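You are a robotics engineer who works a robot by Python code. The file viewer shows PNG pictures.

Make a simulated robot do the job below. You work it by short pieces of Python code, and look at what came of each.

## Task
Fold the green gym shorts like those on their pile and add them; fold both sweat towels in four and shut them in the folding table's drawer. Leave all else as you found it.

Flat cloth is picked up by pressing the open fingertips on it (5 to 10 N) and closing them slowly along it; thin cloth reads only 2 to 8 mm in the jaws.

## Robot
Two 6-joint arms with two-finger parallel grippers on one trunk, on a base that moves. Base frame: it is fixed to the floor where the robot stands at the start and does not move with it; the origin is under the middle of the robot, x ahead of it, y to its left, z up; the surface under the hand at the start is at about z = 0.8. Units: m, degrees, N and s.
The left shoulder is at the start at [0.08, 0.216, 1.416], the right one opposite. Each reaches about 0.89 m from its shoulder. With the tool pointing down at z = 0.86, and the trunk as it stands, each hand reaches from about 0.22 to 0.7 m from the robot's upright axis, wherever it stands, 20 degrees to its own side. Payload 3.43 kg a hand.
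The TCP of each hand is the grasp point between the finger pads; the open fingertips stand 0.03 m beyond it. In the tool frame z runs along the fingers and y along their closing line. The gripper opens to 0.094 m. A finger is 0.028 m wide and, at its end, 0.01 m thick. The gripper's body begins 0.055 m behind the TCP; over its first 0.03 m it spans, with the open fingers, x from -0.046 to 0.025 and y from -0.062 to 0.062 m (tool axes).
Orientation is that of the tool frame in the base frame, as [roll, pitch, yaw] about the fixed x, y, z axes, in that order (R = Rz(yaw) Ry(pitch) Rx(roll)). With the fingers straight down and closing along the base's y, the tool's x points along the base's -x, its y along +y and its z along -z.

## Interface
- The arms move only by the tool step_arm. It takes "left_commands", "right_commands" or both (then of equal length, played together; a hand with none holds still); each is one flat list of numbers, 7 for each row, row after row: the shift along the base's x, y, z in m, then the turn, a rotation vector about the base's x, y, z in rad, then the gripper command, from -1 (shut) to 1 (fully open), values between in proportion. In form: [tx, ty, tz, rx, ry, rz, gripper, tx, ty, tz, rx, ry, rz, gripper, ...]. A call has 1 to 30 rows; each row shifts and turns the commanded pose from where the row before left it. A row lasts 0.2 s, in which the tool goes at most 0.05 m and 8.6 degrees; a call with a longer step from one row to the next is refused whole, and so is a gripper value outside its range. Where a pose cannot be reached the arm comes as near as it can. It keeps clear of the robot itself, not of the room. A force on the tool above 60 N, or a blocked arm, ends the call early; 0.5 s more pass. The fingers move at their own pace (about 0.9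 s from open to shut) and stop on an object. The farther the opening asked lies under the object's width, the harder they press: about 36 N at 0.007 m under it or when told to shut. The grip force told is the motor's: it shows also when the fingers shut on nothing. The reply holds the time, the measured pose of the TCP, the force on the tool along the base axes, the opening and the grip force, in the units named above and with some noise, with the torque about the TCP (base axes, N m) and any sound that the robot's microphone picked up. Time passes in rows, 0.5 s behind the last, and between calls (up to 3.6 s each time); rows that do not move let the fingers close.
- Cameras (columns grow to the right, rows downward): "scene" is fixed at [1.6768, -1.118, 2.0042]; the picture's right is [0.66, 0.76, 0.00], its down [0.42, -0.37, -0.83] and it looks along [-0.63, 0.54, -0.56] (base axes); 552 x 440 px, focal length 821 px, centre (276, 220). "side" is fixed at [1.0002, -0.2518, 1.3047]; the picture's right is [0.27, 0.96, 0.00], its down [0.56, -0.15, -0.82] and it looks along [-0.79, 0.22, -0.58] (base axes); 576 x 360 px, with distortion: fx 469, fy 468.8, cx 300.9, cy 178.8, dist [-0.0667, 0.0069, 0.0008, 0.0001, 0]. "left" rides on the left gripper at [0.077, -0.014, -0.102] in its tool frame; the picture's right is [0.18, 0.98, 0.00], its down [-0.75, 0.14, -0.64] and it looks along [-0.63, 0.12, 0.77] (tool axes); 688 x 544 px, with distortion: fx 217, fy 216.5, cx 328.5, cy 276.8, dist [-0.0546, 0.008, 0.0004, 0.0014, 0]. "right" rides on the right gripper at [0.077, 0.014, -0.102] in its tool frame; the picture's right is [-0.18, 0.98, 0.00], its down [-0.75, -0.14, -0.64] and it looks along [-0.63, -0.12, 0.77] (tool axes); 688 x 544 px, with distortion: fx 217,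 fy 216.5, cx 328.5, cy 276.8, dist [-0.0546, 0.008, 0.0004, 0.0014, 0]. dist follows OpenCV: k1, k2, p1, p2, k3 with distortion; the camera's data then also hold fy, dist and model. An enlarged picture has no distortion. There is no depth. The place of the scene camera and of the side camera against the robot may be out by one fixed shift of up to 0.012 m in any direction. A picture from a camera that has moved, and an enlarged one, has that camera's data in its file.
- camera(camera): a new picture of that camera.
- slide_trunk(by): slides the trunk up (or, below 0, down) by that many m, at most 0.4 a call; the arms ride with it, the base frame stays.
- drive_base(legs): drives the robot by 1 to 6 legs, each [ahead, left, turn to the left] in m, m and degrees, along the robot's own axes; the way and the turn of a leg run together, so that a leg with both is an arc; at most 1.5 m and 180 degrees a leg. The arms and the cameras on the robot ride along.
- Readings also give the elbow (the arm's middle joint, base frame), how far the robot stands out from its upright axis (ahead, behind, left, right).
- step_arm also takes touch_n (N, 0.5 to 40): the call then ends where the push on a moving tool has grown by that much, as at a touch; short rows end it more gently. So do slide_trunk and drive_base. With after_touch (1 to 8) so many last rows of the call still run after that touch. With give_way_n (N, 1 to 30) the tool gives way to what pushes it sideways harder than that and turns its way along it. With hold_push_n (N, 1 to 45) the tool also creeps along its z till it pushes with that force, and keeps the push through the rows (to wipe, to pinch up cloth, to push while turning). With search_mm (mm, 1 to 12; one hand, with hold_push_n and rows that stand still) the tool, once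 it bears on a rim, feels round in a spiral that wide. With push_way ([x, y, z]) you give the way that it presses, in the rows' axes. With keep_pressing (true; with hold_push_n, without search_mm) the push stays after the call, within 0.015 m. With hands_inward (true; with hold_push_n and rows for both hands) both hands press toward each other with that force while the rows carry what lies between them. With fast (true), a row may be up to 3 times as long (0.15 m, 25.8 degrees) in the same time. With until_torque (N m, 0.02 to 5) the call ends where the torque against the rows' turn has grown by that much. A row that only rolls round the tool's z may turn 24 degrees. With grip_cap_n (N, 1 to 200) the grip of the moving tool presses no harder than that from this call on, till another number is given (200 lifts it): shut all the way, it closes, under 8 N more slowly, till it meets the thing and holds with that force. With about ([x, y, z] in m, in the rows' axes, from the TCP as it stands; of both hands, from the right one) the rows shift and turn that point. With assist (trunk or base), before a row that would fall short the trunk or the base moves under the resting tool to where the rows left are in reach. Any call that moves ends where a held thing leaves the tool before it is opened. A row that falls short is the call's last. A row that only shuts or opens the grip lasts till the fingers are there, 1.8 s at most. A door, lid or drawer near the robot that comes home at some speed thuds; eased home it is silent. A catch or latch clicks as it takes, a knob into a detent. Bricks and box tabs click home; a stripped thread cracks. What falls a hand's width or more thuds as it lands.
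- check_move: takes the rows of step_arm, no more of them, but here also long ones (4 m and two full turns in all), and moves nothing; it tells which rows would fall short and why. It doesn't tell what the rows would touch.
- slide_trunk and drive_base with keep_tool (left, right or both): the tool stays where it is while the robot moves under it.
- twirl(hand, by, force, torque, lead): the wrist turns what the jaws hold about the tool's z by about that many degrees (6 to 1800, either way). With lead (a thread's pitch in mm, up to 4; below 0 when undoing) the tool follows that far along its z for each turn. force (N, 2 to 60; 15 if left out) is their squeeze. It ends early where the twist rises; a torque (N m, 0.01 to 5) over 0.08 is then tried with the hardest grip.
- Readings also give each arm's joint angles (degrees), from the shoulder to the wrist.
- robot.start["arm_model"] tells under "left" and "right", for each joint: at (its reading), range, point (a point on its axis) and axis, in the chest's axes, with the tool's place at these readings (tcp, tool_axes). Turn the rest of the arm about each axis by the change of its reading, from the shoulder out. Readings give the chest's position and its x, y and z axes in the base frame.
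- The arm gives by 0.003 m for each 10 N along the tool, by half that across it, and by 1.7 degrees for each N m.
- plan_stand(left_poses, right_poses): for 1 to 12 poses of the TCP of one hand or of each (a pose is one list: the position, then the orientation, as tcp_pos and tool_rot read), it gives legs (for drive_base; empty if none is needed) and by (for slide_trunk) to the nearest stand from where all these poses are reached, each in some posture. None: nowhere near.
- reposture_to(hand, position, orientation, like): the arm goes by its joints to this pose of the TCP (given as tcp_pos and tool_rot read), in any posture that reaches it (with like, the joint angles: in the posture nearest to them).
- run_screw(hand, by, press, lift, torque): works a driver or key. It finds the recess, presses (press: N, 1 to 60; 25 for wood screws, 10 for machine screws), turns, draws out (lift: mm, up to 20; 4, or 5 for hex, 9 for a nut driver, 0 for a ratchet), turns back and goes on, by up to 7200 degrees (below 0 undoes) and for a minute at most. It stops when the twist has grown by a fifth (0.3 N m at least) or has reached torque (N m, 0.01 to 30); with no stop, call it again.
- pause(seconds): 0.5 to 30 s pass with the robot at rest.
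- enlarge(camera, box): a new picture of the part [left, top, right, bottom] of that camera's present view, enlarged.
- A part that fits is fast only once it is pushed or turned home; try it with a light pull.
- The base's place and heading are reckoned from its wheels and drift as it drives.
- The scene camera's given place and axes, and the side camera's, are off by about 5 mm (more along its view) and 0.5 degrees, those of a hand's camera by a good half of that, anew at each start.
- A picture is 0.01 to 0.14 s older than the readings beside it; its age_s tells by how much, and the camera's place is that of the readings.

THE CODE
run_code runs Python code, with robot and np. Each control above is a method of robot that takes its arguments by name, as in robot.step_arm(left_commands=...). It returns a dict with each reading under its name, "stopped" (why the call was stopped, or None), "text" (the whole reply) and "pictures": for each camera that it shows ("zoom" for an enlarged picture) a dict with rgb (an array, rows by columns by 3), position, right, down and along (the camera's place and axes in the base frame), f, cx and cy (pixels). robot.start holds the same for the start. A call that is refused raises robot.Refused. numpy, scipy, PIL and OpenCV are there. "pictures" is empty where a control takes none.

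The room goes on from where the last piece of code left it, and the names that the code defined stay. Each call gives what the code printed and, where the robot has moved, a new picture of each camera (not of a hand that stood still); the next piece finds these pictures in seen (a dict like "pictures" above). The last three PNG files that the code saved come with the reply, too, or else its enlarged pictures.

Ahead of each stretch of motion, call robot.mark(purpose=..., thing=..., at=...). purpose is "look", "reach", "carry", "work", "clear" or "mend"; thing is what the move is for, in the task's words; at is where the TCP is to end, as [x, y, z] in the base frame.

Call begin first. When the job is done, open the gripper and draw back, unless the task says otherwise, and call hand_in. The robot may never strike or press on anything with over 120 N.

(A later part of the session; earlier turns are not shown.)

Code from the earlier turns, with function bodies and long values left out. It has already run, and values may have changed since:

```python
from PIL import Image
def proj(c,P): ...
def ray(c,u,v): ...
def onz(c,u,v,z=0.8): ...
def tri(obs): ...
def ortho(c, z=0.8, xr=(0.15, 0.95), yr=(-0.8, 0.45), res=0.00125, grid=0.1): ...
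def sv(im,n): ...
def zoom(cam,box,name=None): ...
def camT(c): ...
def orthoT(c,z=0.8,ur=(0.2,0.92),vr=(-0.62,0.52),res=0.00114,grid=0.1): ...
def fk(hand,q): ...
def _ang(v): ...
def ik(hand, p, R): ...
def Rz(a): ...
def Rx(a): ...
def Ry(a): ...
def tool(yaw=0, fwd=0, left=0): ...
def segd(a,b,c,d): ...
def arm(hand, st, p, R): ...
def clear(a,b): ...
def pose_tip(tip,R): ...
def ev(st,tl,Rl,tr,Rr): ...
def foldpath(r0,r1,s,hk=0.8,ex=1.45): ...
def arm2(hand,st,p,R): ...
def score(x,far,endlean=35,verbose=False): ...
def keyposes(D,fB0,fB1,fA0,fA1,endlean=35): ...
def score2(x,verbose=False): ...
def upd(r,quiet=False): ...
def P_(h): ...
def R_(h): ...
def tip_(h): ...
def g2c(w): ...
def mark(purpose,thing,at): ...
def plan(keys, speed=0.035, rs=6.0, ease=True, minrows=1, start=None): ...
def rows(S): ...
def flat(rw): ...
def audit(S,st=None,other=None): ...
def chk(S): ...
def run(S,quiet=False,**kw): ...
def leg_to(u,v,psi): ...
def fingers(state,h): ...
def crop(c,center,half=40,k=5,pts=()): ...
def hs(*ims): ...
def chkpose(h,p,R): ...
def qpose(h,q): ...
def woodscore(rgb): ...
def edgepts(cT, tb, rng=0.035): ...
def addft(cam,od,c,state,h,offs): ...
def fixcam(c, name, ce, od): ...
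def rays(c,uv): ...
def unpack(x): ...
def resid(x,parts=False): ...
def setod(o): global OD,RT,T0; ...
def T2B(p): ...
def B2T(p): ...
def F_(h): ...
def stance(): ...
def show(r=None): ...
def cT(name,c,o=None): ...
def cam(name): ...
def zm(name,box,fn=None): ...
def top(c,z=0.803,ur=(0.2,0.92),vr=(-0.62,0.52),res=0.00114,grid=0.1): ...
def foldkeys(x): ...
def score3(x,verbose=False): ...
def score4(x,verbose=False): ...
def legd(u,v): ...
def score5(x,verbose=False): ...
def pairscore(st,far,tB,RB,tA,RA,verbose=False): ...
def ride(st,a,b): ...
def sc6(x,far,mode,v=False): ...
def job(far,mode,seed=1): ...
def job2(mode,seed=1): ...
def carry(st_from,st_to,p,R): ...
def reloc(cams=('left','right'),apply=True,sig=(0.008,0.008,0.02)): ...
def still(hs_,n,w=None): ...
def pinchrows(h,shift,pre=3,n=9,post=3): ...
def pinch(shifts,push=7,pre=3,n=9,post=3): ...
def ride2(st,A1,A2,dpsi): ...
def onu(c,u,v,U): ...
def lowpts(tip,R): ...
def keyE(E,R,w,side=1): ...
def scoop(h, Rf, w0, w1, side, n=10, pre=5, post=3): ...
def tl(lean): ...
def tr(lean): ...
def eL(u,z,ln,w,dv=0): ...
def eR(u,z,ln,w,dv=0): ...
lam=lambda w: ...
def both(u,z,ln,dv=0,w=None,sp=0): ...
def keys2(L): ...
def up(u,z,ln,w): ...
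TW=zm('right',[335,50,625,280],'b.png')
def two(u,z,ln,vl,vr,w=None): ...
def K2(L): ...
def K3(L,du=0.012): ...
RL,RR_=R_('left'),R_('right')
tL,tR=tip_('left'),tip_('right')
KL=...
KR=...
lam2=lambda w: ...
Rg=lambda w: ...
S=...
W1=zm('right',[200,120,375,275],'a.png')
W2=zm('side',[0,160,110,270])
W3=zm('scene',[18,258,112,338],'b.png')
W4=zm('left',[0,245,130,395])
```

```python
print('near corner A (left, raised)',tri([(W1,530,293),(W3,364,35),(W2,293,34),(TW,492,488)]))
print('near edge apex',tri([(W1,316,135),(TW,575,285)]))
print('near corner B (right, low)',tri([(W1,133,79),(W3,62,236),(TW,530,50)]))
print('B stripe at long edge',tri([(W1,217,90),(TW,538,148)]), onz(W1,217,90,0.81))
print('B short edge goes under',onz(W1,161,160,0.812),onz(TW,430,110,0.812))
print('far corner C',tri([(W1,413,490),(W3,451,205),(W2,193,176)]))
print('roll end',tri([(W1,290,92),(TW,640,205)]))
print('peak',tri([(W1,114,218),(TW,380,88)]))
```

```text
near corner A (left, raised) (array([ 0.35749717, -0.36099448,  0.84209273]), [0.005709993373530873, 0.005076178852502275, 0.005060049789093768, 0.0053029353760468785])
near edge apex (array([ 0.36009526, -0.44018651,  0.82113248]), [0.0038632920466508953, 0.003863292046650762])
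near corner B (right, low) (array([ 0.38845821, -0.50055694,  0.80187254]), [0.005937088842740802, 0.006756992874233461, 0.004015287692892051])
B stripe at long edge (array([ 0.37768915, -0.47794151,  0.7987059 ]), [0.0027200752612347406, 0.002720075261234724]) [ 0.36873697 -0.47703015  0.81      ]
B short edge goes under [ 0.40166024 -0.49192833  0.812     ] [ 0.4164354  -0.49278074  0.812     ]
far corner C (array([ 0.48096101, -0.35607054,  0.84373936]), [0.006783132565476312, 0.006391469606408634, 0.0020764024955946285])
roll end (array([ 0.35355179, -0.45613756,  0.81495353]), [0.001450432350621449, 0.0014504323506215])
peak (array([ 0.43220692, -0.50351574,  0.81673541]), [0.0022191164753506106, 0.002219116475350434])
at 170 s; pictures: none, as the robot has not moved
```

```python
reloc()
W1=zm('right',[200,120,375,275]); W4=zm('left',[0,245,130,395])
print('A',tri([(W1,530,293),(W3,364,35),(W2,293,34),(TW,492,488)]))
print('apex',tri([(W1,316,135),(TW,575,285)]))
print('B',tri([(W1,133,79),(W3,62,236),(TW,530,50)]))
print('B stripe',tri([(W1,217,90),(TW,538,148)]))
print('C',tri([(W1,413,490),(W3,451,205),(W2,193,176),(W4,869-580,349)]))
print('C stripe',tri([(W3,388,205),(W2,130,163),(W4,743-580,434)]))
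print('roll end',tri([(W1,290,92),(TW,640,205)]))
sv(hs(top(W1,0.82,(0.3,0.6),(-0.54,-0.3),0.0005,0.02),top(TW,0.82,(0.3,0.6),(-0.54,-0.3),0.0005,0.02)),'a.png')
L=cam('left'); print(onz(L,231,124,0.813),onz(L,255,205,0.808))
```

```text
reloc {'left': {'n': 0, 'f': 6, 'l': 16, 'r': 2}, 'right': {'n': 0, 'f': 0, 'l': 16, 'r': 24}} med res 0.24 shift [ 0.0006  0.0114 -0.0765  0.    ]
A (array([ 0.357317  , -0.35808439,  0.84229459]), [0.001820724216699886, 0.0024435850646372364, 0.0036987632327874533, 0.006965568092808822])
apex (array([ 0.36014366, -0.43453002,  0.81823754]), [0.0010944822214689444, 0.0010944822214690715])
B (array([ 0.38884205, -0.49739091,  0.80035532]), [0.0019308665390393863, 0.00448542056885685, 0.0053749751323446116])
B stripe (array([ 0.37830293, -0.47293184,  0.79557465]), [0.0022362142100431186, 0.0022362142100432127])
C (array([ 0.48138701, -0.35203161,  0.84416675]), [0.0012547154786354657, 0.0024423042931764304, 0.0034088358013332704, 0.0009872740197478425])
C stripe (array([ 0.48732973, -0.37666118,  0.85712877]), [0.0018559349804355702, 0.002776140385664177, 0.0014604181133473302])
roll end (array([ 0.35373139, -0.45078077,  0.81223333]), [0.006487244843698947, 0.00648724484369916])
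[ 0.35146863 -0.13512322  0.813     ] [ 0.41355904 -0.13706915  0.808     ]
at 170 s; pictures: a.png
```

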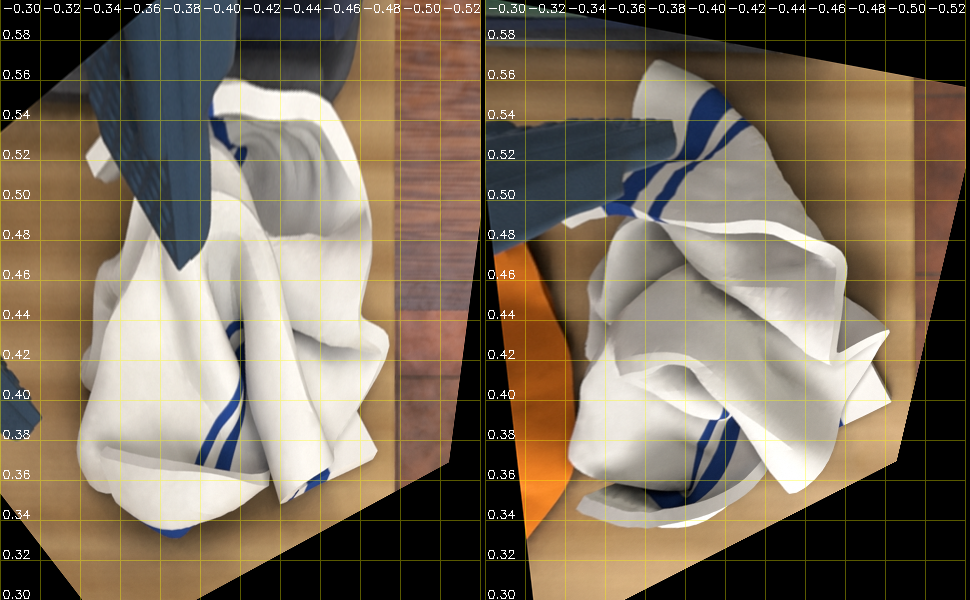

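```python
mark('reach','orange sweat towel (right edge)',(0.445,-0.124,0.837))
upd(robot.drive_base(legs=[leg_to(-0.075,-0.2,-0.5)],keep_tool='both'),True)
reloc(); show()
L=cam('left'); sv(top(L,0.81,(0.32,0.6),(-0.22,0.13),0.0006,0.02),'a.png'); print(onz(L,255,205,0.808))
```

```text
reloc {'left': {'n': 0, 'f': 6, 'l': 15, 'r': 2}, 'right': {'n': 0, 'f': 0, 'l': 13, 'r': 23}} med res 0.18 shift [0.0004 0.0007 0.017  0.    ]
  left tip [ 0.4244 -0.0879  0.8745] z [ 0.12  0.27 -0.95] w 0.0481 gF 0.0 F [ 1.3 -1.1 -1.1] q [ -23.   12.    0.  100.  -19. -111.    1.]
  right tip [ 0.3348 -0.3672  0.9299] z [ 0.36 -0.03 -0.93] w 0.0435 gF 0.0 F [ 1.  -0.9 -0.5] q [ -13.  -10.    0.  136.   -7. -105.  -27.]
  stance [-0.073 -0.201  0.108  1.36 ] t 173.3
[ 0.41765333 -0.13492532  0.808     ]
at 173 s; pictures: scene, right, left, side, a.png
```

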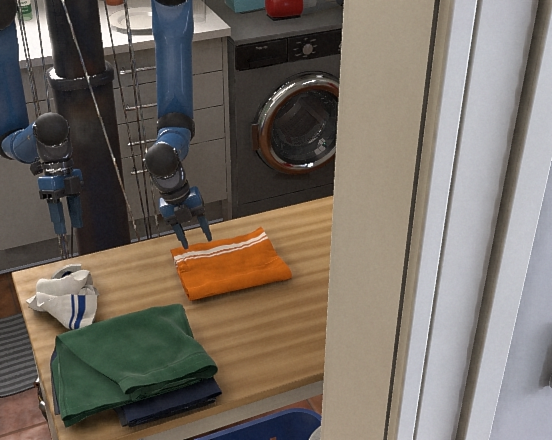

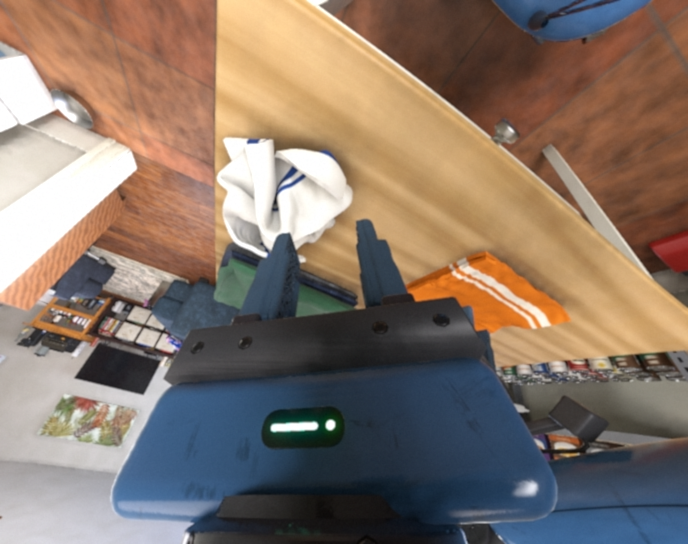

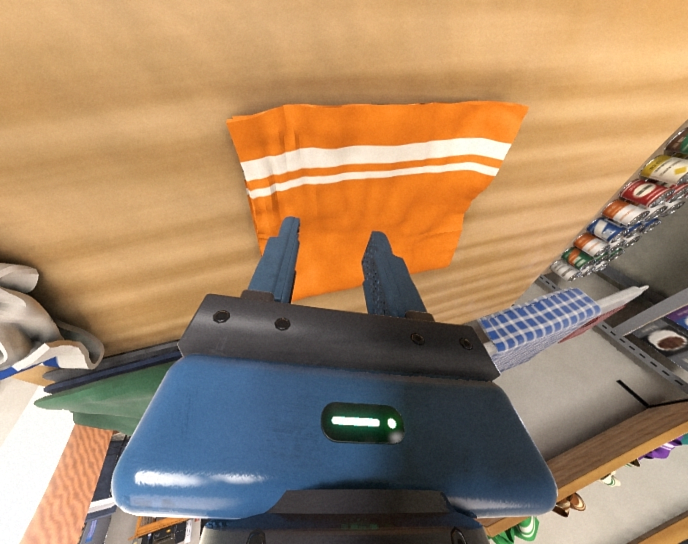

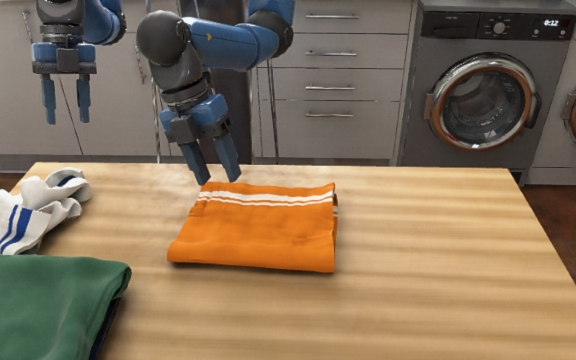

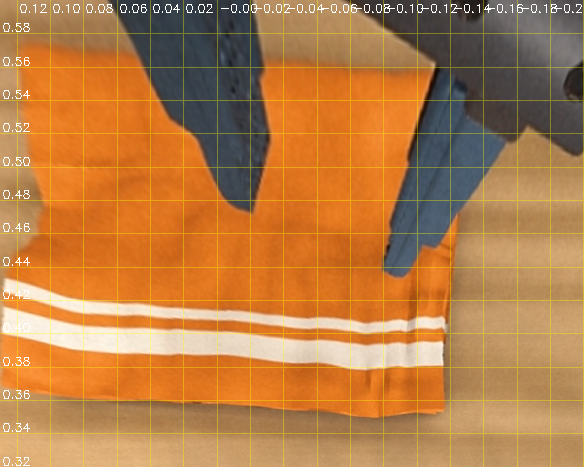

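```python
S=plan({'left':[keyE((0.447,-0.147,0.835),tool(-5,1,9),0.05,-1),keyE((0.449,-0.148,0.8045),Rg(0.05),0.05,-1)]},speed=0.016)
if audit(S):
    mark('reach','orange sweat towel (right edge)',(0.45,-0.126,0.837))
    run(S)
    yl=zm('left',[235,150,435,310],'b.png')
    S={'left':scoop('left',Rg,0.05,0.012,1,n=8,pre=4,post=3)}; audit(S)
    mark('work','orange sweat towel (pinch both layers)',(0.45,-0.115,0.835))
    run(S,hold_push_n=6,push_way=[0,0,-1])
    yl=zm('left',[215,100,455,310],'a.png'); ys=zm('side',[130,150,390,300],'c.png')
```

```text
rows 7 unreach [] margin (4.4, 'left', 0, 'joint', 4) clear (0.127, 2) elbow z 1.01 max dq 4
left joints allow a turn about the tool's z of: [180.0, -150.0]
  left tip [ 0.4507 -0.1231  0.8074] z [ 0.01  0.12 -0.99] w 0.0481 gF 0.1 F [-0.1 -5.3 -0.3] q [ -21.   19.    0.   80.   -7. -101.   15.]
  right tip [ 0.3348 -0.3674  0.9299] z [ 0.36 -0.03 -0.93] w 0.0435 gF 0.1 F [ 1.1 -0.7 -0.3] q [ -13.  -10.    0.  136.   -7. -105.  -27.]
  stance [-0.073 -0.201  0.108  1.36 ] t 175.1
rows 15 unreach [] margin (12.6, 'left', 15, 'joint', 4) clear (0.116, 15) elbow z 1.03 max dq 4
left joints allow a turn about the tool's z of: [190.0, -150.0]
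  left tip [ 0.4522 -0.1053  0.8059] z [ 0.03  0.35 -0.94] w 0.0094 gF 34.0 F [ 0.4 -3.1  6.6] q [ -25.   21.    0.   74.  -20. -102.   18.]
  right tip [ 0.334  -0.3676  0.9301] z [ 0.36 -0.03 -0.93] w 0.0435 gF 0.1 F [ 1.4 -0.5 -0.5] q [ -13.  -10.    0.  136.   -7. -105.  -27.]
  stance [-0.073 -0.2    0.108  1.36 ] t 178.5
at 179 s; pictures: scene, left, side, b.png, a.png, c.png
```

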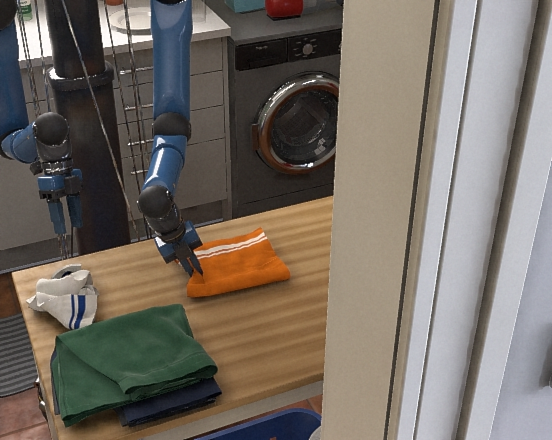

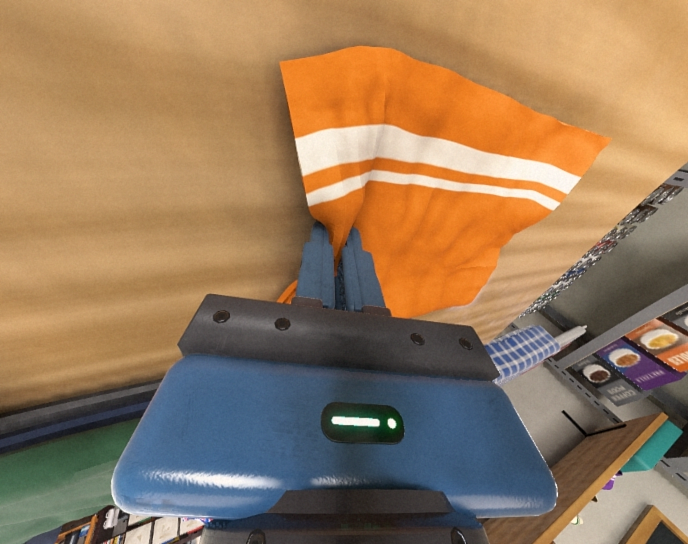

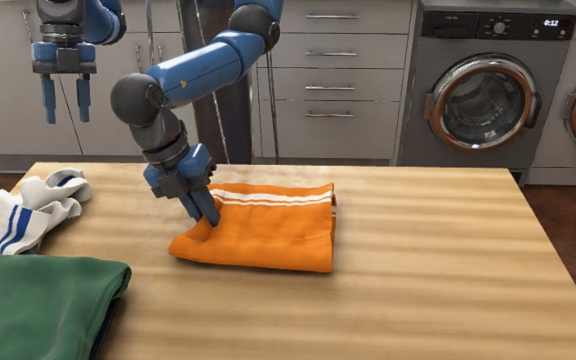

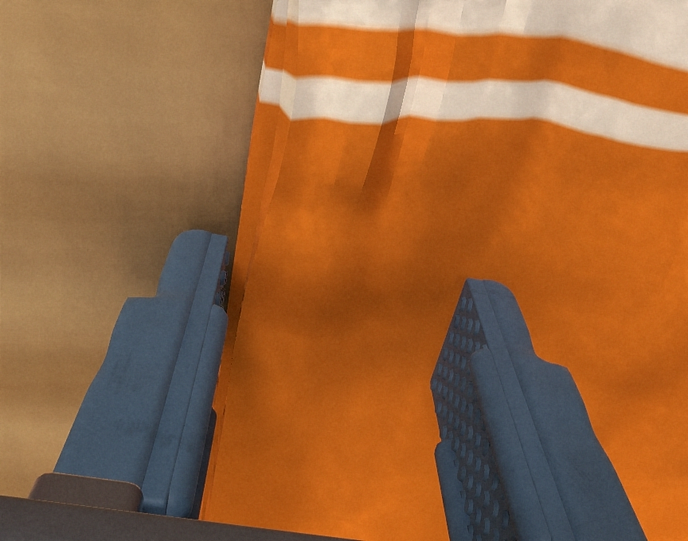

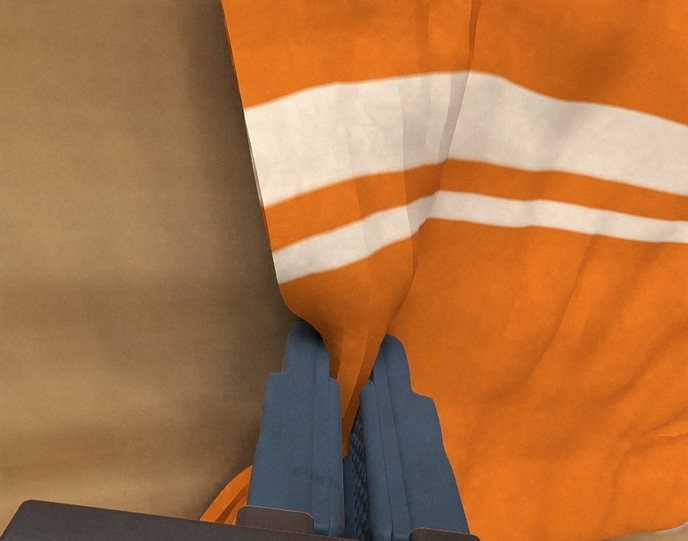

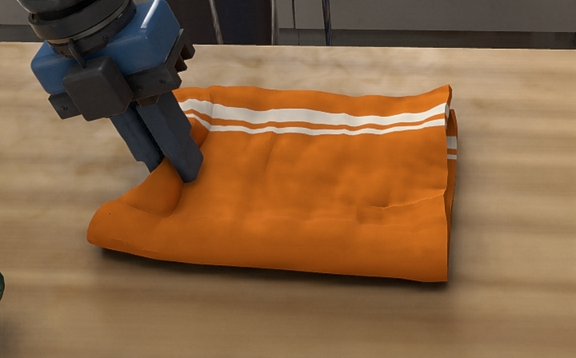

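```python
S=plan({'left':[((0.453,-0.097,0.838),tool(-4,4,12)),((0.455,-0.063,0.874),tool(-4,7,-3)),((0.458,-0.02,0.886),tool(-4,7,-18)),((0.461,0.024,0.87),tool(-4,5,-32)),((0.463,0.056,0.833),tool(-4,2,-42))]},speed=0.016,rs=5)
if audit(S):
    mark('work','orange sweat towel (second fold)',(0.462,0.076,0.855))
    run(S)
    yl=zm('left',[170,40,470,310],'a.png'); ys=zm('side',[190,150,400,300],'c.png'); yc=zm('scene',[190,200,320,310],'b.png')
```

```text
rows 17 unreach [] margin (6.7, 'left', 11, 'joint', 4) clear (0.115, 0) elbow z 1.02 max dq 6
left joints allow a turn about the tool's z of: [150.0, -190.0]
  left tip [0.4628 0.057  0.8285] z [-0.01 -0.67 -0.74] w 0.0077 gF 27.7 F [-0.3 -0.7  4. ] q [  24.   24.    0.   65.   39. -106.  -21.]
  right tip [ 0.3349 -0.3672  0.9298] z [ 0.36 -0.03 -0.93] w 0.0435 gF 0.0 F [ 1.4 -0.3 -0.4] q [ -13.  -10.    0.  136.   -7. -105.  -27.]
  stance [-0.073 -0.201  0.108  1.36 ] t 182.3
at 182 s; pictures: scene, left, side, a.png, c.png, b.png
```

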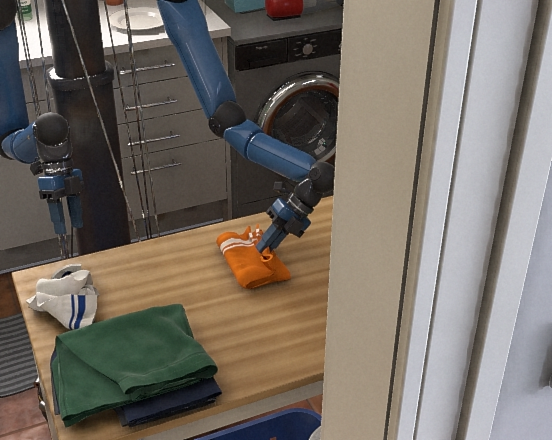

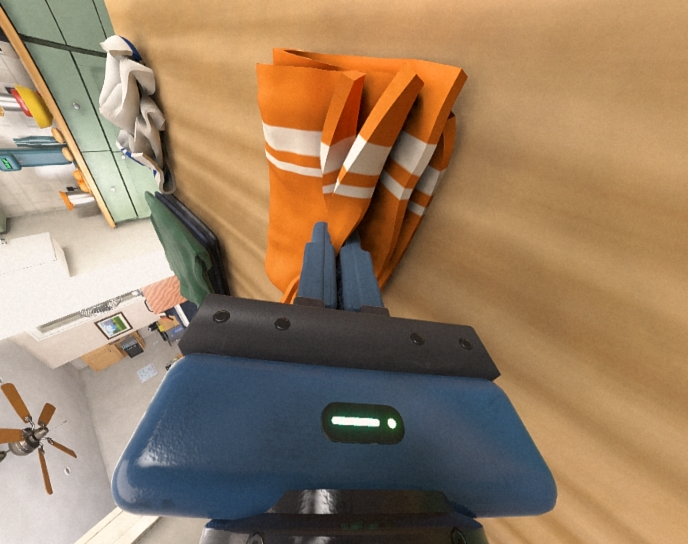

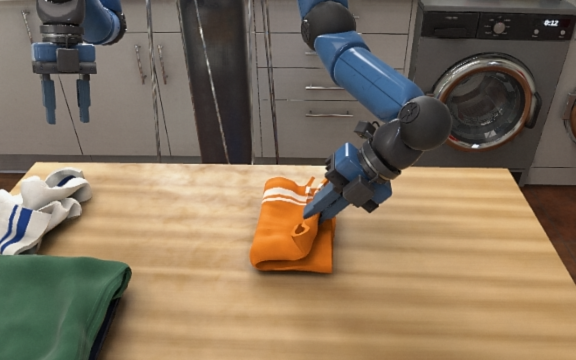

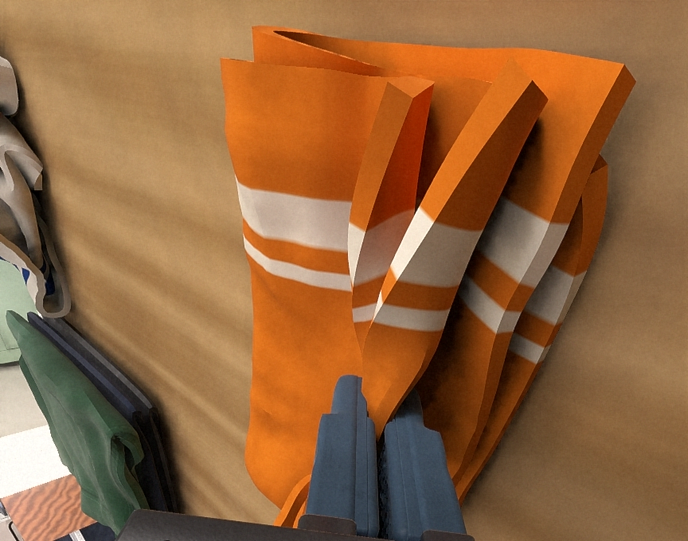

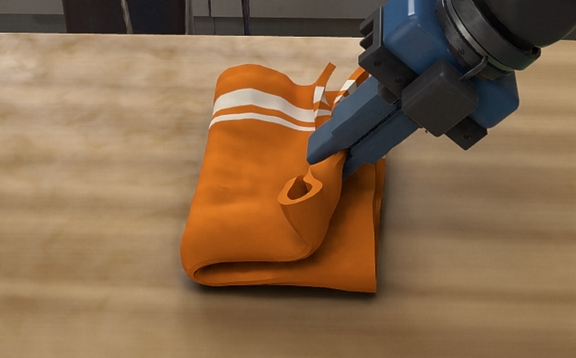

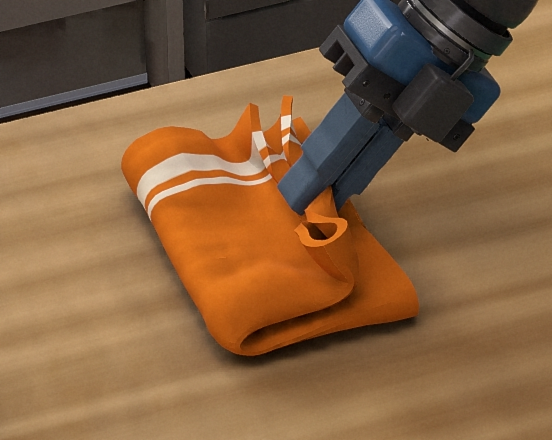

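```python
show()
import inspect
```

```text
left tip [0.4628 0.057  0.8285] z [-0.01 -0.67 -0.74] w 0.0077 gF 27.7 F [-0.3 -0.7  4. ] q [  24.   24.    0.   65.   39. -106.  -21.]
  right tip [ 0.3349 -0.3672  0.9298] z [ 0.36 -0.03 -0.93] w 0.0435 gF 0.0 F [ 1.4 -0.3 -0.4] q [ -13.  -10.    0.  136.   -7. -105.  -27.]
  stance [-0.073 -0.201  0.108  1.36 ] t 182.3
at 182 s; pictures: none, as the robot has not moved
```

```python
cs=cam('scene'); cd=cam('side'); cl=cam('left'); cr=cam('right')
print(proj(cs,[0.46,0.05,0.82]),proj(cd,[0.46,0.05,0.82]))
p=proj(cd,[0.46,0.04,0.82]); z1=zm('side',[int(p[0]-80),int(p[1]-60),int(p[0]+80),int(p[1]+60)])
p=proj(cs,[0.46,0.04,0.82]); z2=zm('scene',[int(p[0]-70),int(p[1]-55),int(p[0]+70),int(p[1]+55)])
sv(hs(z1['rgb'],z2['rgb']),'a.png'); sv(hs(cl['rgb'],cr['rgb']),'b.png'); sv(hs(cs['rgb'],cd['rgb']),'c.png')
```

```text
[259.11531442 255.44655624] [306.50387149 223.07577874]
at 182 s; pictures: a.png, b.png, c.png
```

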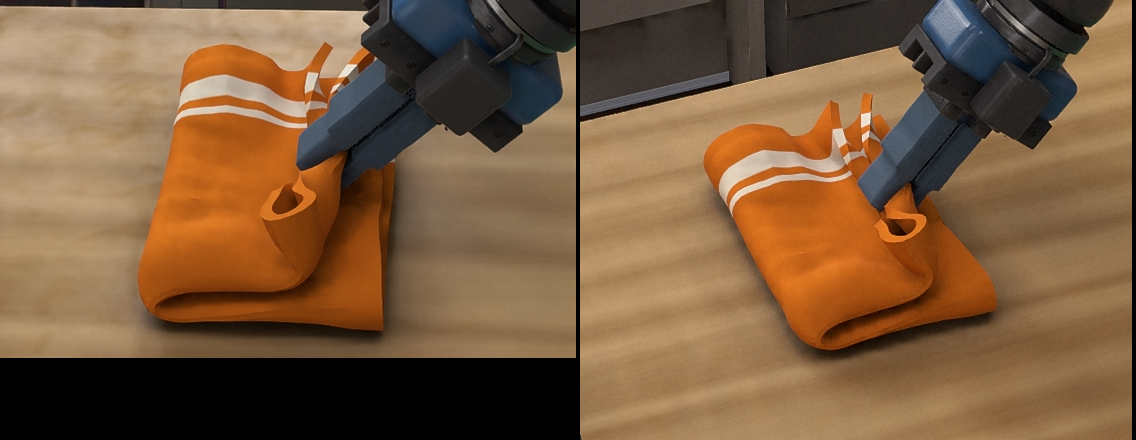

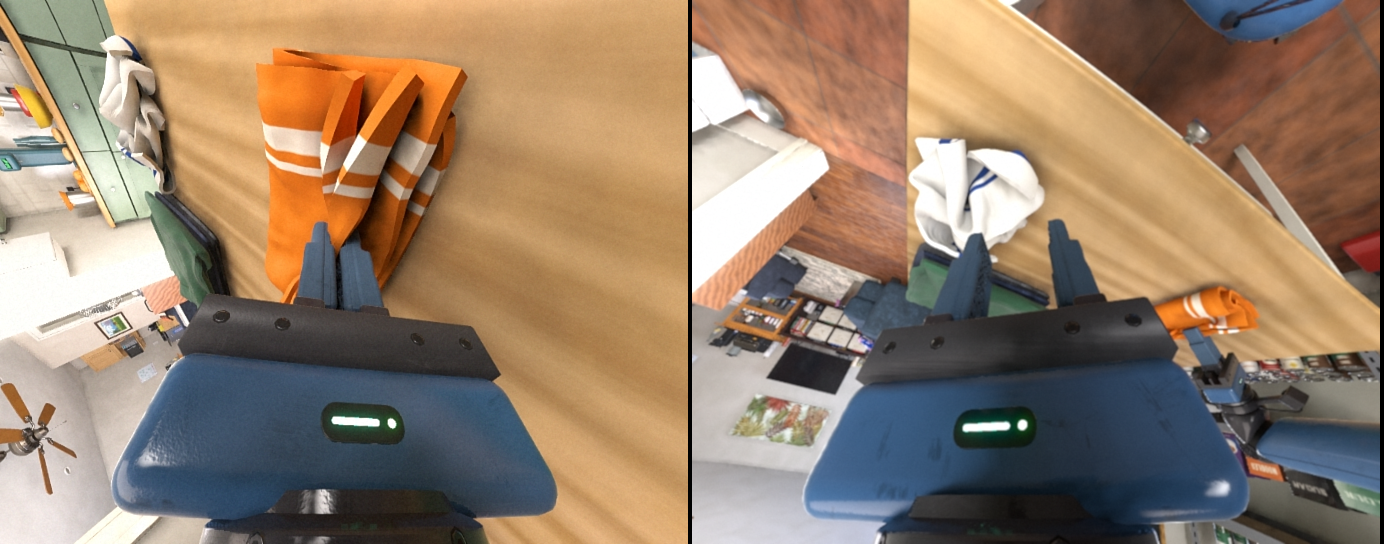

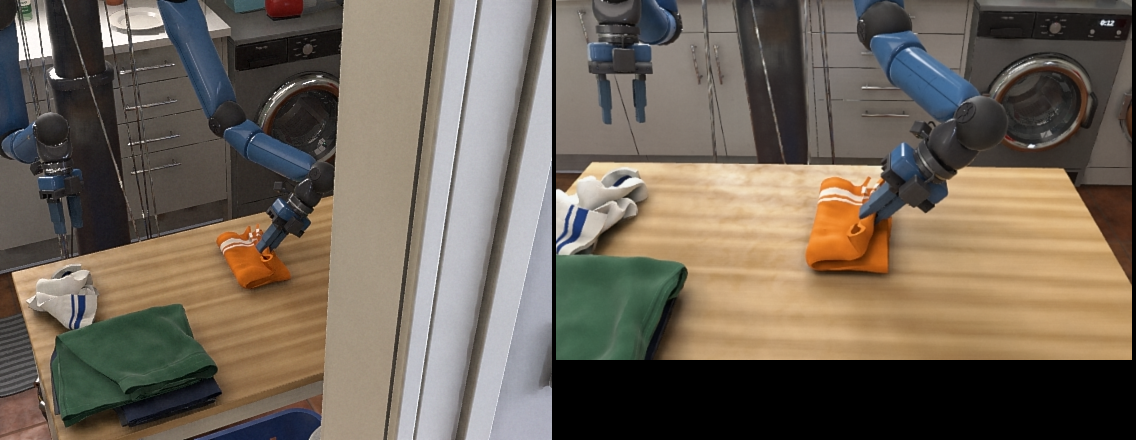

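```python
for a,b in [((262,213),(299,234)),((315,198),(346,221)),((300,285),(350,300)),((383,330),(417,309)),((329,43),(255,101)),((140,295),(218,325))]:
    print(tri([(z1,*a),(z2,*b)]))
print(R_('left').round(2))
```

```text
(array([0.52330459, 0.02839978, 0.85593897]), [0.001601294340516161, 0.0016012943405162622])
(array([0.52871252, 0.05469902, 0.86586989]), [0.0022595889015281693, 0.0022595889015280227])
(array([0.54693076, 0.04846081, 0.82343274]), [0.0037775708450150497, 0.003777570845015172])
(array([0.55785333, 0.08876755, 0.80865147]), [0.0009431624695083148, 0.0009431624695081047])
(array([0.37439083, 0.06106645, 0.85075295]), [0.0007437099438463149, 0.0007437099438461941])
(array([ 0.54427668, -0.03157023,  0.82082173]), [0.0025620780259839556, 0.002562078025983796])
[[-1.    0.05 -0.01]
 [ 0.04  0.74 -0.67]
 [-0.02 -0.67 -0.74]]
at 182 s; pictures: none, as the robot has not moved
```

```python
E0=tip_('left')-0.004*R_('left')[:,1]; print(E0)
ks=[keyE((0.464,0.060,0.833),tool(-3,2,-36),0.020,-1),
    keyE((0.468,0.067,0.832),tool(-2,2,-22),0.038,-1),
    keyE((0.478,0.080,0.828),tool(0,2,-10),0.048,-1),
    keyE((0.488,0.098,0.825),tool(0,2,-4),0.050,-1),
    keyE((0.492,0.118,0.827),tool(0,2,0),0.050,-1),
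    keyE((0.492,0.128,0.885),tool(0,4,0),0.050,-1)]
S=plan({'left':ks},speed=0.014,rs=5)
print(audit(S))
for p,R,w in S['left']:
    t=p+0.03*R[:,2]; print((t-(w/2)*R[:,1]).round(3),(t+(w/2+0.01)*R[:,1]).round(3),round(w,3))
```

```text
[0.46262603 0.0540364  0.83122672]
rows 15 unreach [] margin (8.2, 'left', 15, 'joint', 4) clear (0.306, 9) elbow z 1.03 max dq 5
True
[0.463 0.057 0.829] [0.463 0.064 0.822] 0.0
[0.463 0.059 0.83 ] [0.464 0.073 0.819] 0.008
[0.464 0.06  0.833] [0.465 0.085 0.815] 0.021
[0.465 0.063 0.833] [0.467 0.095 0.814] 0.027
[0.467 0.065 0.833] [0.468 0.104 0.814] 0.033
[0.469 0.068 0.832] [0.47  0.114 0.814] 0.039
[0.472 0.072 0.83 ] [0.473 0.123 0.816] 0.043
[0.477 0.078 0.828] [0.477 0.134 0.817] 0.047
[0.484 0.089 0.826] [0.484 0.148 0.819] 0.049
[0.49  0.104 0.825] [0.49  0.164 0.822] 0.05
[0.492 0.118 0.827] [0.492 0.178 0.827] 0.05
[0.492 0.122 0.834] [0.492 0.182 0.834] 0.05
[0.492 0.125 0.845] [0.492 0.185 0.845] 0.05
[0.492 0.127 0.86 ] [0.492 0.187 0.86 ] 0.05
[0.492 0.128 0.876] [0.492 0.188 0.876] 0.05
[0.492 0.128 0.885] [0.492 0.188 0.885] 0.05
at 182 s; pictures: none, as the robot has not moved
```

```python
S=plan({'left':ks},speed=0.014,rs=5,start={'left':(tip_('left'),R_('left'),0.012)})
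L=S['left']; S['left']=[L[0],L[0]]+L[1:]
mark('clear','orange sweat towel',S['left'][-1][0])
r=run(S)
```

```text
left joints allow a turn about the tool's z of: [150.0, -180.0]
  left tip [0.4921 0.1538 0.8858] z [ 0.06 -0.   -1.  ] w 0.0503 gF 0.1 F [ 0.8  0.9 -1. ] q [  17.   24.    0.   87.    1. -107.  -16.]
  right tip [ 0.3348 -0.3672  0.9299] z [ 0.36 -0.03 -0.93] w 0.0435 gF 0.0 F [ 1.3 -0.1 -0.4] q [ -13.  -10.    0.  136.   -7. -105.  -27.]
  stance [-0.073 -0.201  0.108  1.36 ] t 186.3
at 186 s; pictures: scene, left, side
```

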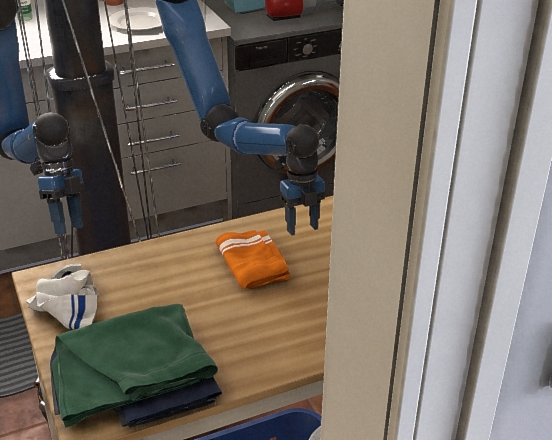

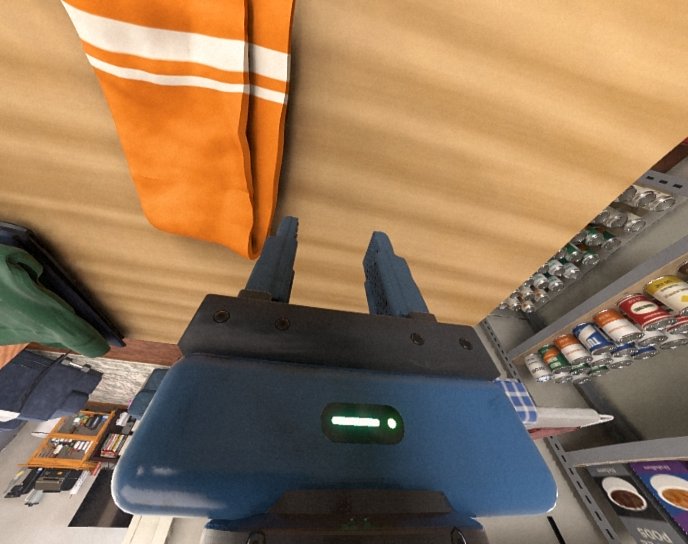

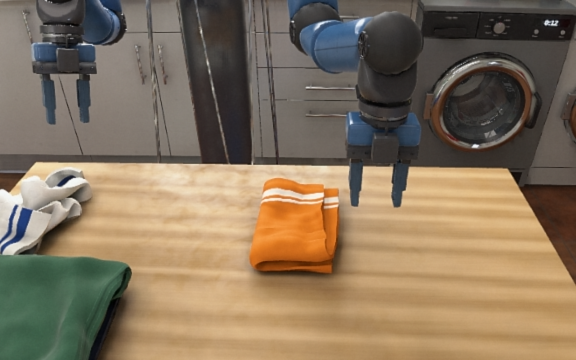

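```python
p=proj(cd,[0.46,0.04,0.82]); z1=zm('side',[int(p[0]-80),int(p[1]-60),int(p[0]+80),int(p[1]+60)])
p=proj(cs,[0.46,0.04,0.82]); z2=zm('scene',[int(p[0]-70),int(p[1]-55),int(p[0]+70),int(p[1]+55)])
sv(hs(z1['rgb'],z2['rgb']),'a.png')
sv(hs(top(z1,0.82,(0.3,0.62),(-0.1,0.16),0.0006,0.05),top(z2,0.82,(0.3,0.62),(-0.1,0.16),0.0006,0.05)),'b.png')
z3=zm('side',[0,150,130,270]); z4=zm('scene',[10,250,120,340]); cr=cam('right'); p=proj(cr,[0.45,-0.42,0.83]); z5=zm('right',[int(p[0]-90),int(p[1]-80),int(p[0]+90),int(p[1]+80)])
sv(hs(z3['rgb'],z4['rgb'],z5['rgb']),'c.png')
```

```text
at 186 s; pictures: a.png, b.png, c.png
```

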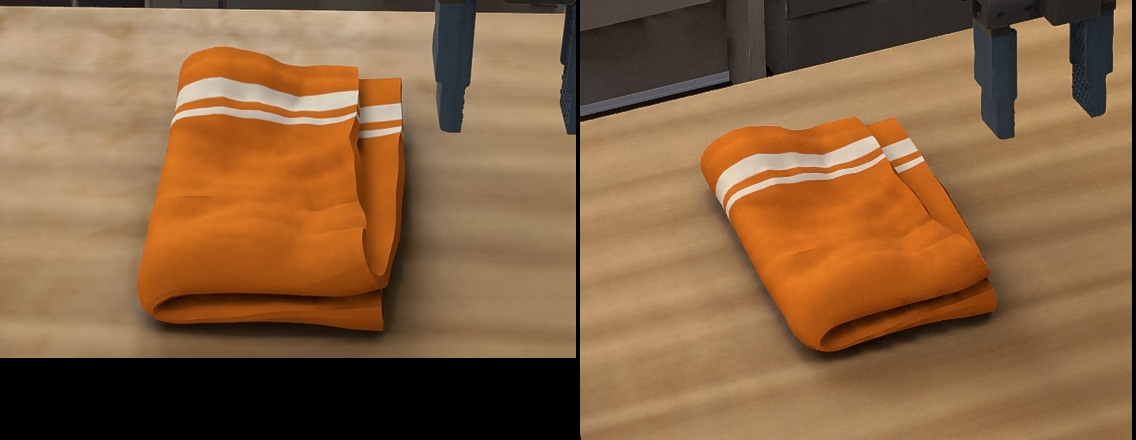

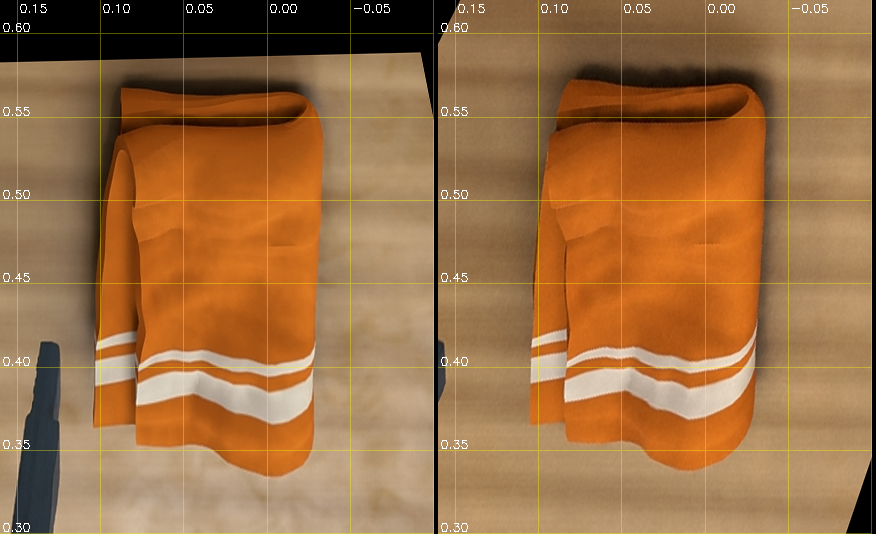

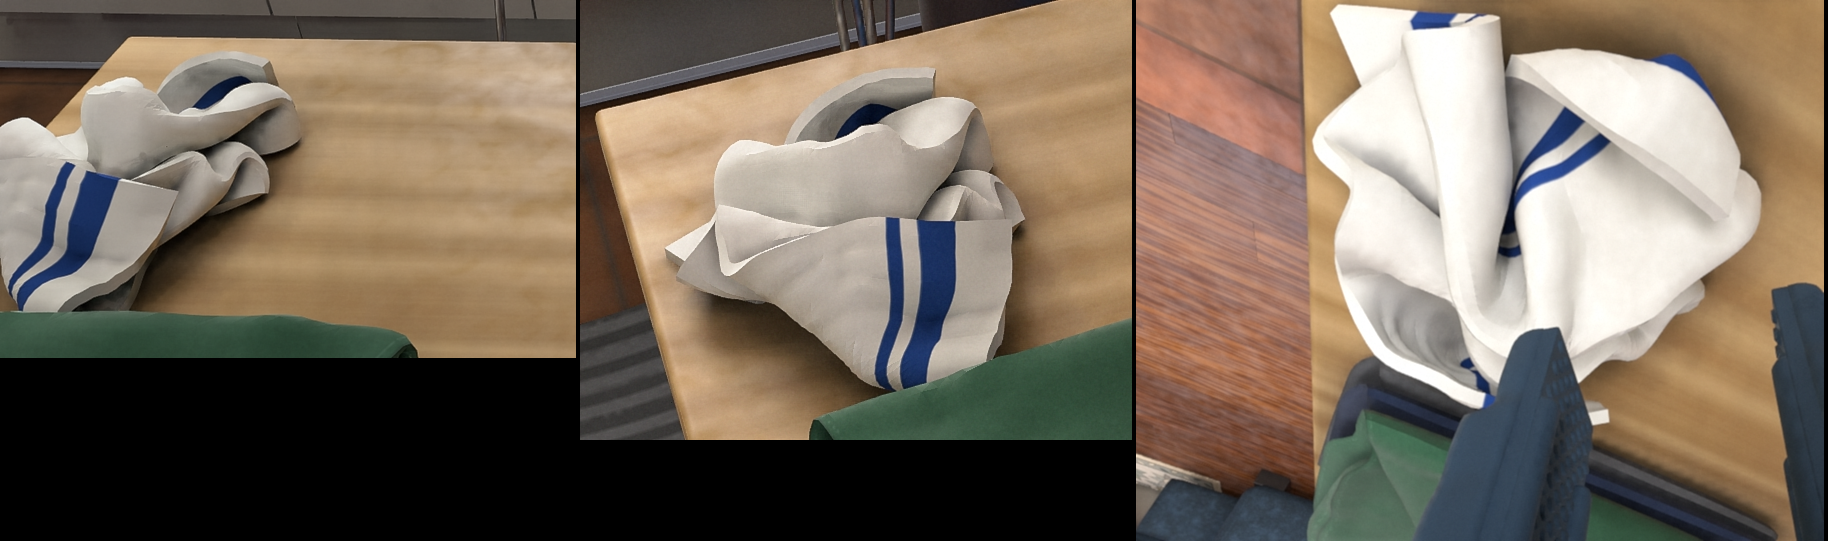

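```python
z3=zm('side',[0,170,80,240]); z4=zm('scene',[50,280,115,335])
def grid(im,step=50):
    from PIL import ImageDraw
    I=Image.fromarray(im.copy()); d=ImageDraw.Draw(I)
    for x in range(0,I.width,step): d.line([(x,0),(x,6)],fill=(255,0,0)); d.text((x+2,6),str(x),fill=(255,0,0))
    for y in range(0,I.height,step): d.line([(0,y),(6,y)],fill=(255,0,0)); d.text((8,y),str(y),fill=(255,0,0))
    return np.array(I)
sv(grid(z3['rgb']),'a.png'); sv(grid(z4['rgb']),'b.png')
cl=cam('left'); print(proj(cl,[0.48,-0.35,0.844]))
```

```text
[-2080.82825931  -372.99654044]
at 186 s; pictures: a.png, b.png
```

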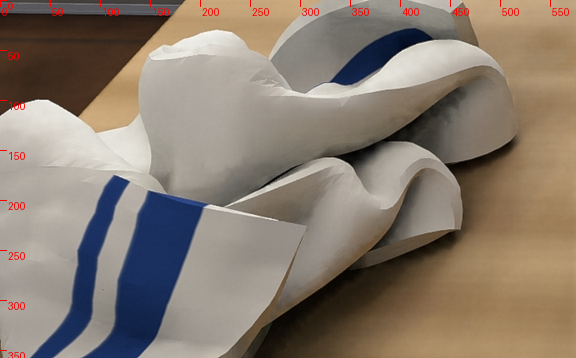

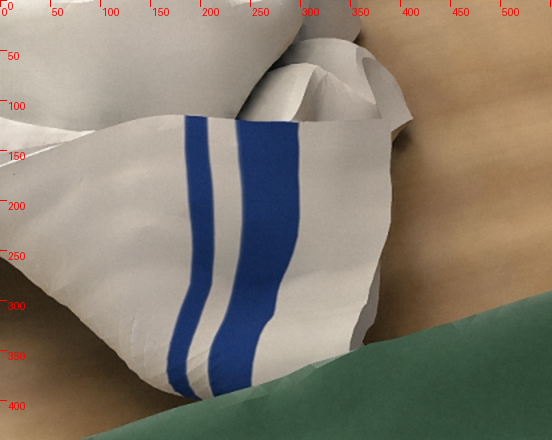

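```python
def curve3(cA,A,cB,B,n=200):
    B=np.array(B,float); t=np.r_[0,np.cumsum(np.linalg.norm(np.diff(B,axis=0),axis=1))]; tt=np.linspace(0,t[-1],n)
    Bs=np.c_[np.interp(tt,t,B[:,0]),np.interp(tt,t,B[:,1])]; out=[]
    for a in A:
        res=[tri([(cA,*a),(cB,*b)]) for b in Bs]; i=int(np.argmin([x[1][0] for x in res])); out.append(res[i][0]); print(a,res[i][0].round(4),round(res[i][1][0],4),Bs[i].round())
    return np.array(out)
for a,b in [((305,226),(391,120)),((206,207),(298,123)),((147,191),(235,120)),((114,176),(184,116))]: print(tri([(z3,*a),(z4,*b)]))
curve3(z3,[(295,248),(285,270),(268,305),(250,325),(215,355)],z4,[(391,120),(391,220),(380,260),(365,300),(350,350)])
curve3(z3,[(195,230),(185,250),(170,290),(158,335),(135,357)],z4,[(298,123),(298,235),(280,280),(272,320),(255,345),(252,385)])
print('behind')
for a,b in [((459,230),(412,119)),((330,158),(310,64)),((415,143),(355,45))]: print(tri([(z3,*a),(z4,*b)]))
```

```text
(array([ 0.48679761, -0.35045259,  0.84958131]), [0.0012365501128682344, 0.0012365501128682218])
(array([ 0.49081271, -0.37594708,  0.85993339]), [0.00126407945957019, 0.0012640794595704307])
(array([ 0.4904471 , -0.39232709,  0.86584936]), [0.0010793574079083325, 0.0010793574079083384])
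(array([ 0.48516679, -0.4048469 ,  0.86731181]), [0.0010306529359154193, 0.001030652935915259])
(295, 248) [ 0.4924 -0.3517  0.8471] 0.0001 [391. 135.]
(285, 270) [ 0.4979 -0.3536  0.8427] 0.0 [391. 162.]
(268, 305) [ 0.5069 -0.3566  0.8363] 0.0001 [391. 202.]
(250, 325) [ 0.5145 -0.3589  0.835 ] 0.0 [390. 224.]
(215, 355) [ 0.5258 -0.3646  0.8331] 0.0 [380. 260.]
(195, 230) [ 0.4966 -0.3773  0.8573] 0.0001 [298. 139.]
(185, 250) [ 0.5018 -0.3789  0.8537] 0.0 [298. 163.]
(170, 290) [ 0.5105 -0.382   0.8451] 0.0 [298. 209.]
(158, 335) [ 0.5153 -0.3883  0.831 ] 0.0001 [286. 265.]
(135, 357) [ 0.5225 -0.3924  0.8287] 0.0001 [278. 291.]
behind
(array([ 0.43424147, -0.33652437,  0.80509573]), [0.0006724136153507389, 0.0006724136153506601])
(array([ 0.44502877, -0.36400208,  0.843071  ]), [0.0014479763843405855, 0.0014479763843409708])
(array([ 0.42471222, -0.34808682,  0.8318149 ]), [0.0030377922072222538, 0.003037792207222414])
at 186 s; pictures: none, as the robot has not moved
```

```python
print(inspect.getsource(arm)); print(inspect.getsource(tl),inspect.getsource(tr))
def rollz(R,a): return R@Rz(a)
RC=tool(-12,0,-60)
for a in (-15,15): print(a,rollz(RC,a).round(2))
def q(h,t,R,st=None):
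    A=arm(h,st or stance(),pose_tip(np.array(t,float),R),R)
    return None if A is None else (A['q'].round().tolist(),round(float(A['mg'].min()),1),A['el'].round(2).tolist())
for a in (-15,0,15): print('C',a,q('left',(0.50,-0.37,0.835),rollz(RC,a)))
for z in (1.22,1.27,1.30):
    for l in (45,60,70): print('hang',z,l,q('left',(0.48,-0.11,z),tl(l)))
for y in (60,75,90,105):
  for f in (30,45,60): print('D',y,f,q('right',(0.49,-0.19,1.06),tool(y,f,0)))
```

```text
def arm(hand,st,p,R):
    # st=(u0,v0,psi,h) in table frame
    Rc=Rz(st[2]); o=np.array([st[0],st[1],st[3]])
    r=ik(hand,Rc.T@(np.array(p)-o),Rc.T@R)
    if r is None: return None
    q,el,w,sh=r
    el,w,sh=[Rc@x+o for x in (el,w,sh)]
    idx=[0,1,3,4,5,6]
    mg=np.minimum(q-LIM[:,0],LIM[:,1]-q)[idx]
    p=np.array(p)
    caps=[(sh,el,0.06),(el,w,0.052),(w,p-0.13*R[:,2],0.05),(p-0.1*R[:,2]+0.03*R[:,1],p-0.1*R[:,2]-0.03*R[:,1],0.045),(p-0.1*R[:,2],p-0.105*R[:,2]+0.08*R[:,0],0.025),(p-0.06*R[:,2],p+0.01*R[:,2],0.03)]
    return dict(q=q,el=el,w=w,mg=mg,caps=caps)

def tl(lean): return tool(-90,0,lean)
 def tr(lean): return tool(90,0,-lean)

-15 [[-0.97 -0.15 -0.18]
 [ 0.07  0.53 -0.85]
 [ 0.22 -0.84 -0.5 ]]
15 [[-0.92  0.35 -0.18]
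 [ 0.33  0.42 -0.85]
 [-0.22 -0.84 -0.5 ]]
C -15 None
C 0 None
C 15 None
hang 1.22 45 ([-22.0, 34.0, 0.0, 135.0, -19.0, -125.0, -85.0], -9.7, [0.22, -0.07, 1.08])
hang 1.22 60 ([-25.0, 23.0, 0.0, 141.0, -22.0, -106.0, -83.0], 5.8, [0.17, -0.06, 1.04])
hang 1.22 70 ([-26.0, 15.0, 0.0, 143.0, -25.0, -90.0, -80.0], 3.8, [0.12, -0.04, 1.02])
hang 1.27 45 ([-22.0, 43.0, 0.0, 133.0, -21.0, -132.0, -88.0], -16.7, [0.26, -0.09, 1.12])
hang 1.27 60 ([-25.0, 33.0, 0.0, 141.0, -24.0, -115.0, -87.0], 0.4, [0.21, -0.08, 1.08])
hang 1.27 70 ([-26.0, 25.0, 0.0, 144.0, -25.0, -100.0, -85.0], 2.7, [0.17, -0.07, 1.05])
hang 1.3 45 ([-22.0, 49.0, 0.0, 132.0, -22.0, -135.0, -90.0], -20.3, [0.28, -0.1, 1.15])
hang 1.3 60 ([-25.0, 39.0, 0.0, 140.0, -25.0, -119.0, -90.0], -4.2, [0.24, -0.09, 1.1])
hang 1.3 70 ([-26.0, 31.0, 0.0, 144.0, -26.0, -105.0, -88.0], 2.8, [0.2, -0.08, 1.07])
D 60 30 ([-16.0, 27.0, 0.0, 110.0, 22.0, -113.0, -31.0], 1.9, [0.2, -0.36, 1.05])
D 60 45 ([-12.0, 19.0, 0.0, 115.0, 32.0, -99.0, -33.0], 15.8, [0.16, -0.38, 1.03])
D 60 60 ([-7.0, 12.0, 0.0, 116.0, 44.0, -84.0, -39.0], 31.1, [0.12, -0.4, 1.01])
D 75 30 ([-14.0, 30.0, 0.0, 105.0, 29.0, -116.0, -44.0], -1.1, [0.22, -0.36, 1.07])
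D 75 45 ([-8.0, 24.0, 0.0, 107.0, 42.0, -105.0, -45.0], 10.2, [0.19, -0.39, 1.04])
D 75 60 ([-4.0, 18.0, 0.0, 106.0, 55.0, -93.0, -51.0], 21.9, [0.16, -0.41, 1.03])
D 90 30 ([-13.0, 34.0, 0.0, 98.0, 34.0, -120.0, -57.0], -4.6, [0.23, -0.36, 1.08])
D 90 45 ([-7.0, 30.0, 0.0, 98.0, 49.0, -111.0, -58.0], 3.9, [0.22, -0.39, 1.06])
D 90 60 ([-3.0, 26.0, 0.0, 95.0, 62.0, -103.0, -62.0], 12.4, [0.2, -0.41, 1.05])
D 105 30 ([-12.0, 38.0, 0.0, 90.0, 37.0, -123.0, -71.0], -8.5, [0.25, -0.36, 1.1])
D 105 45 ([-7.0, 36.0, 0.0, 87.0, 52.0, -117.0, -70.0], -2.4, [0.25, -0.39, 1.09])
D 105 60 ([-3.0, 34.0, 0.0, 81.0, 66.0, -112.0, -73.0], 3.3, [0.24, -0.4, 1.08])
at 186 s; pictures: none, as the robot has not moved
```

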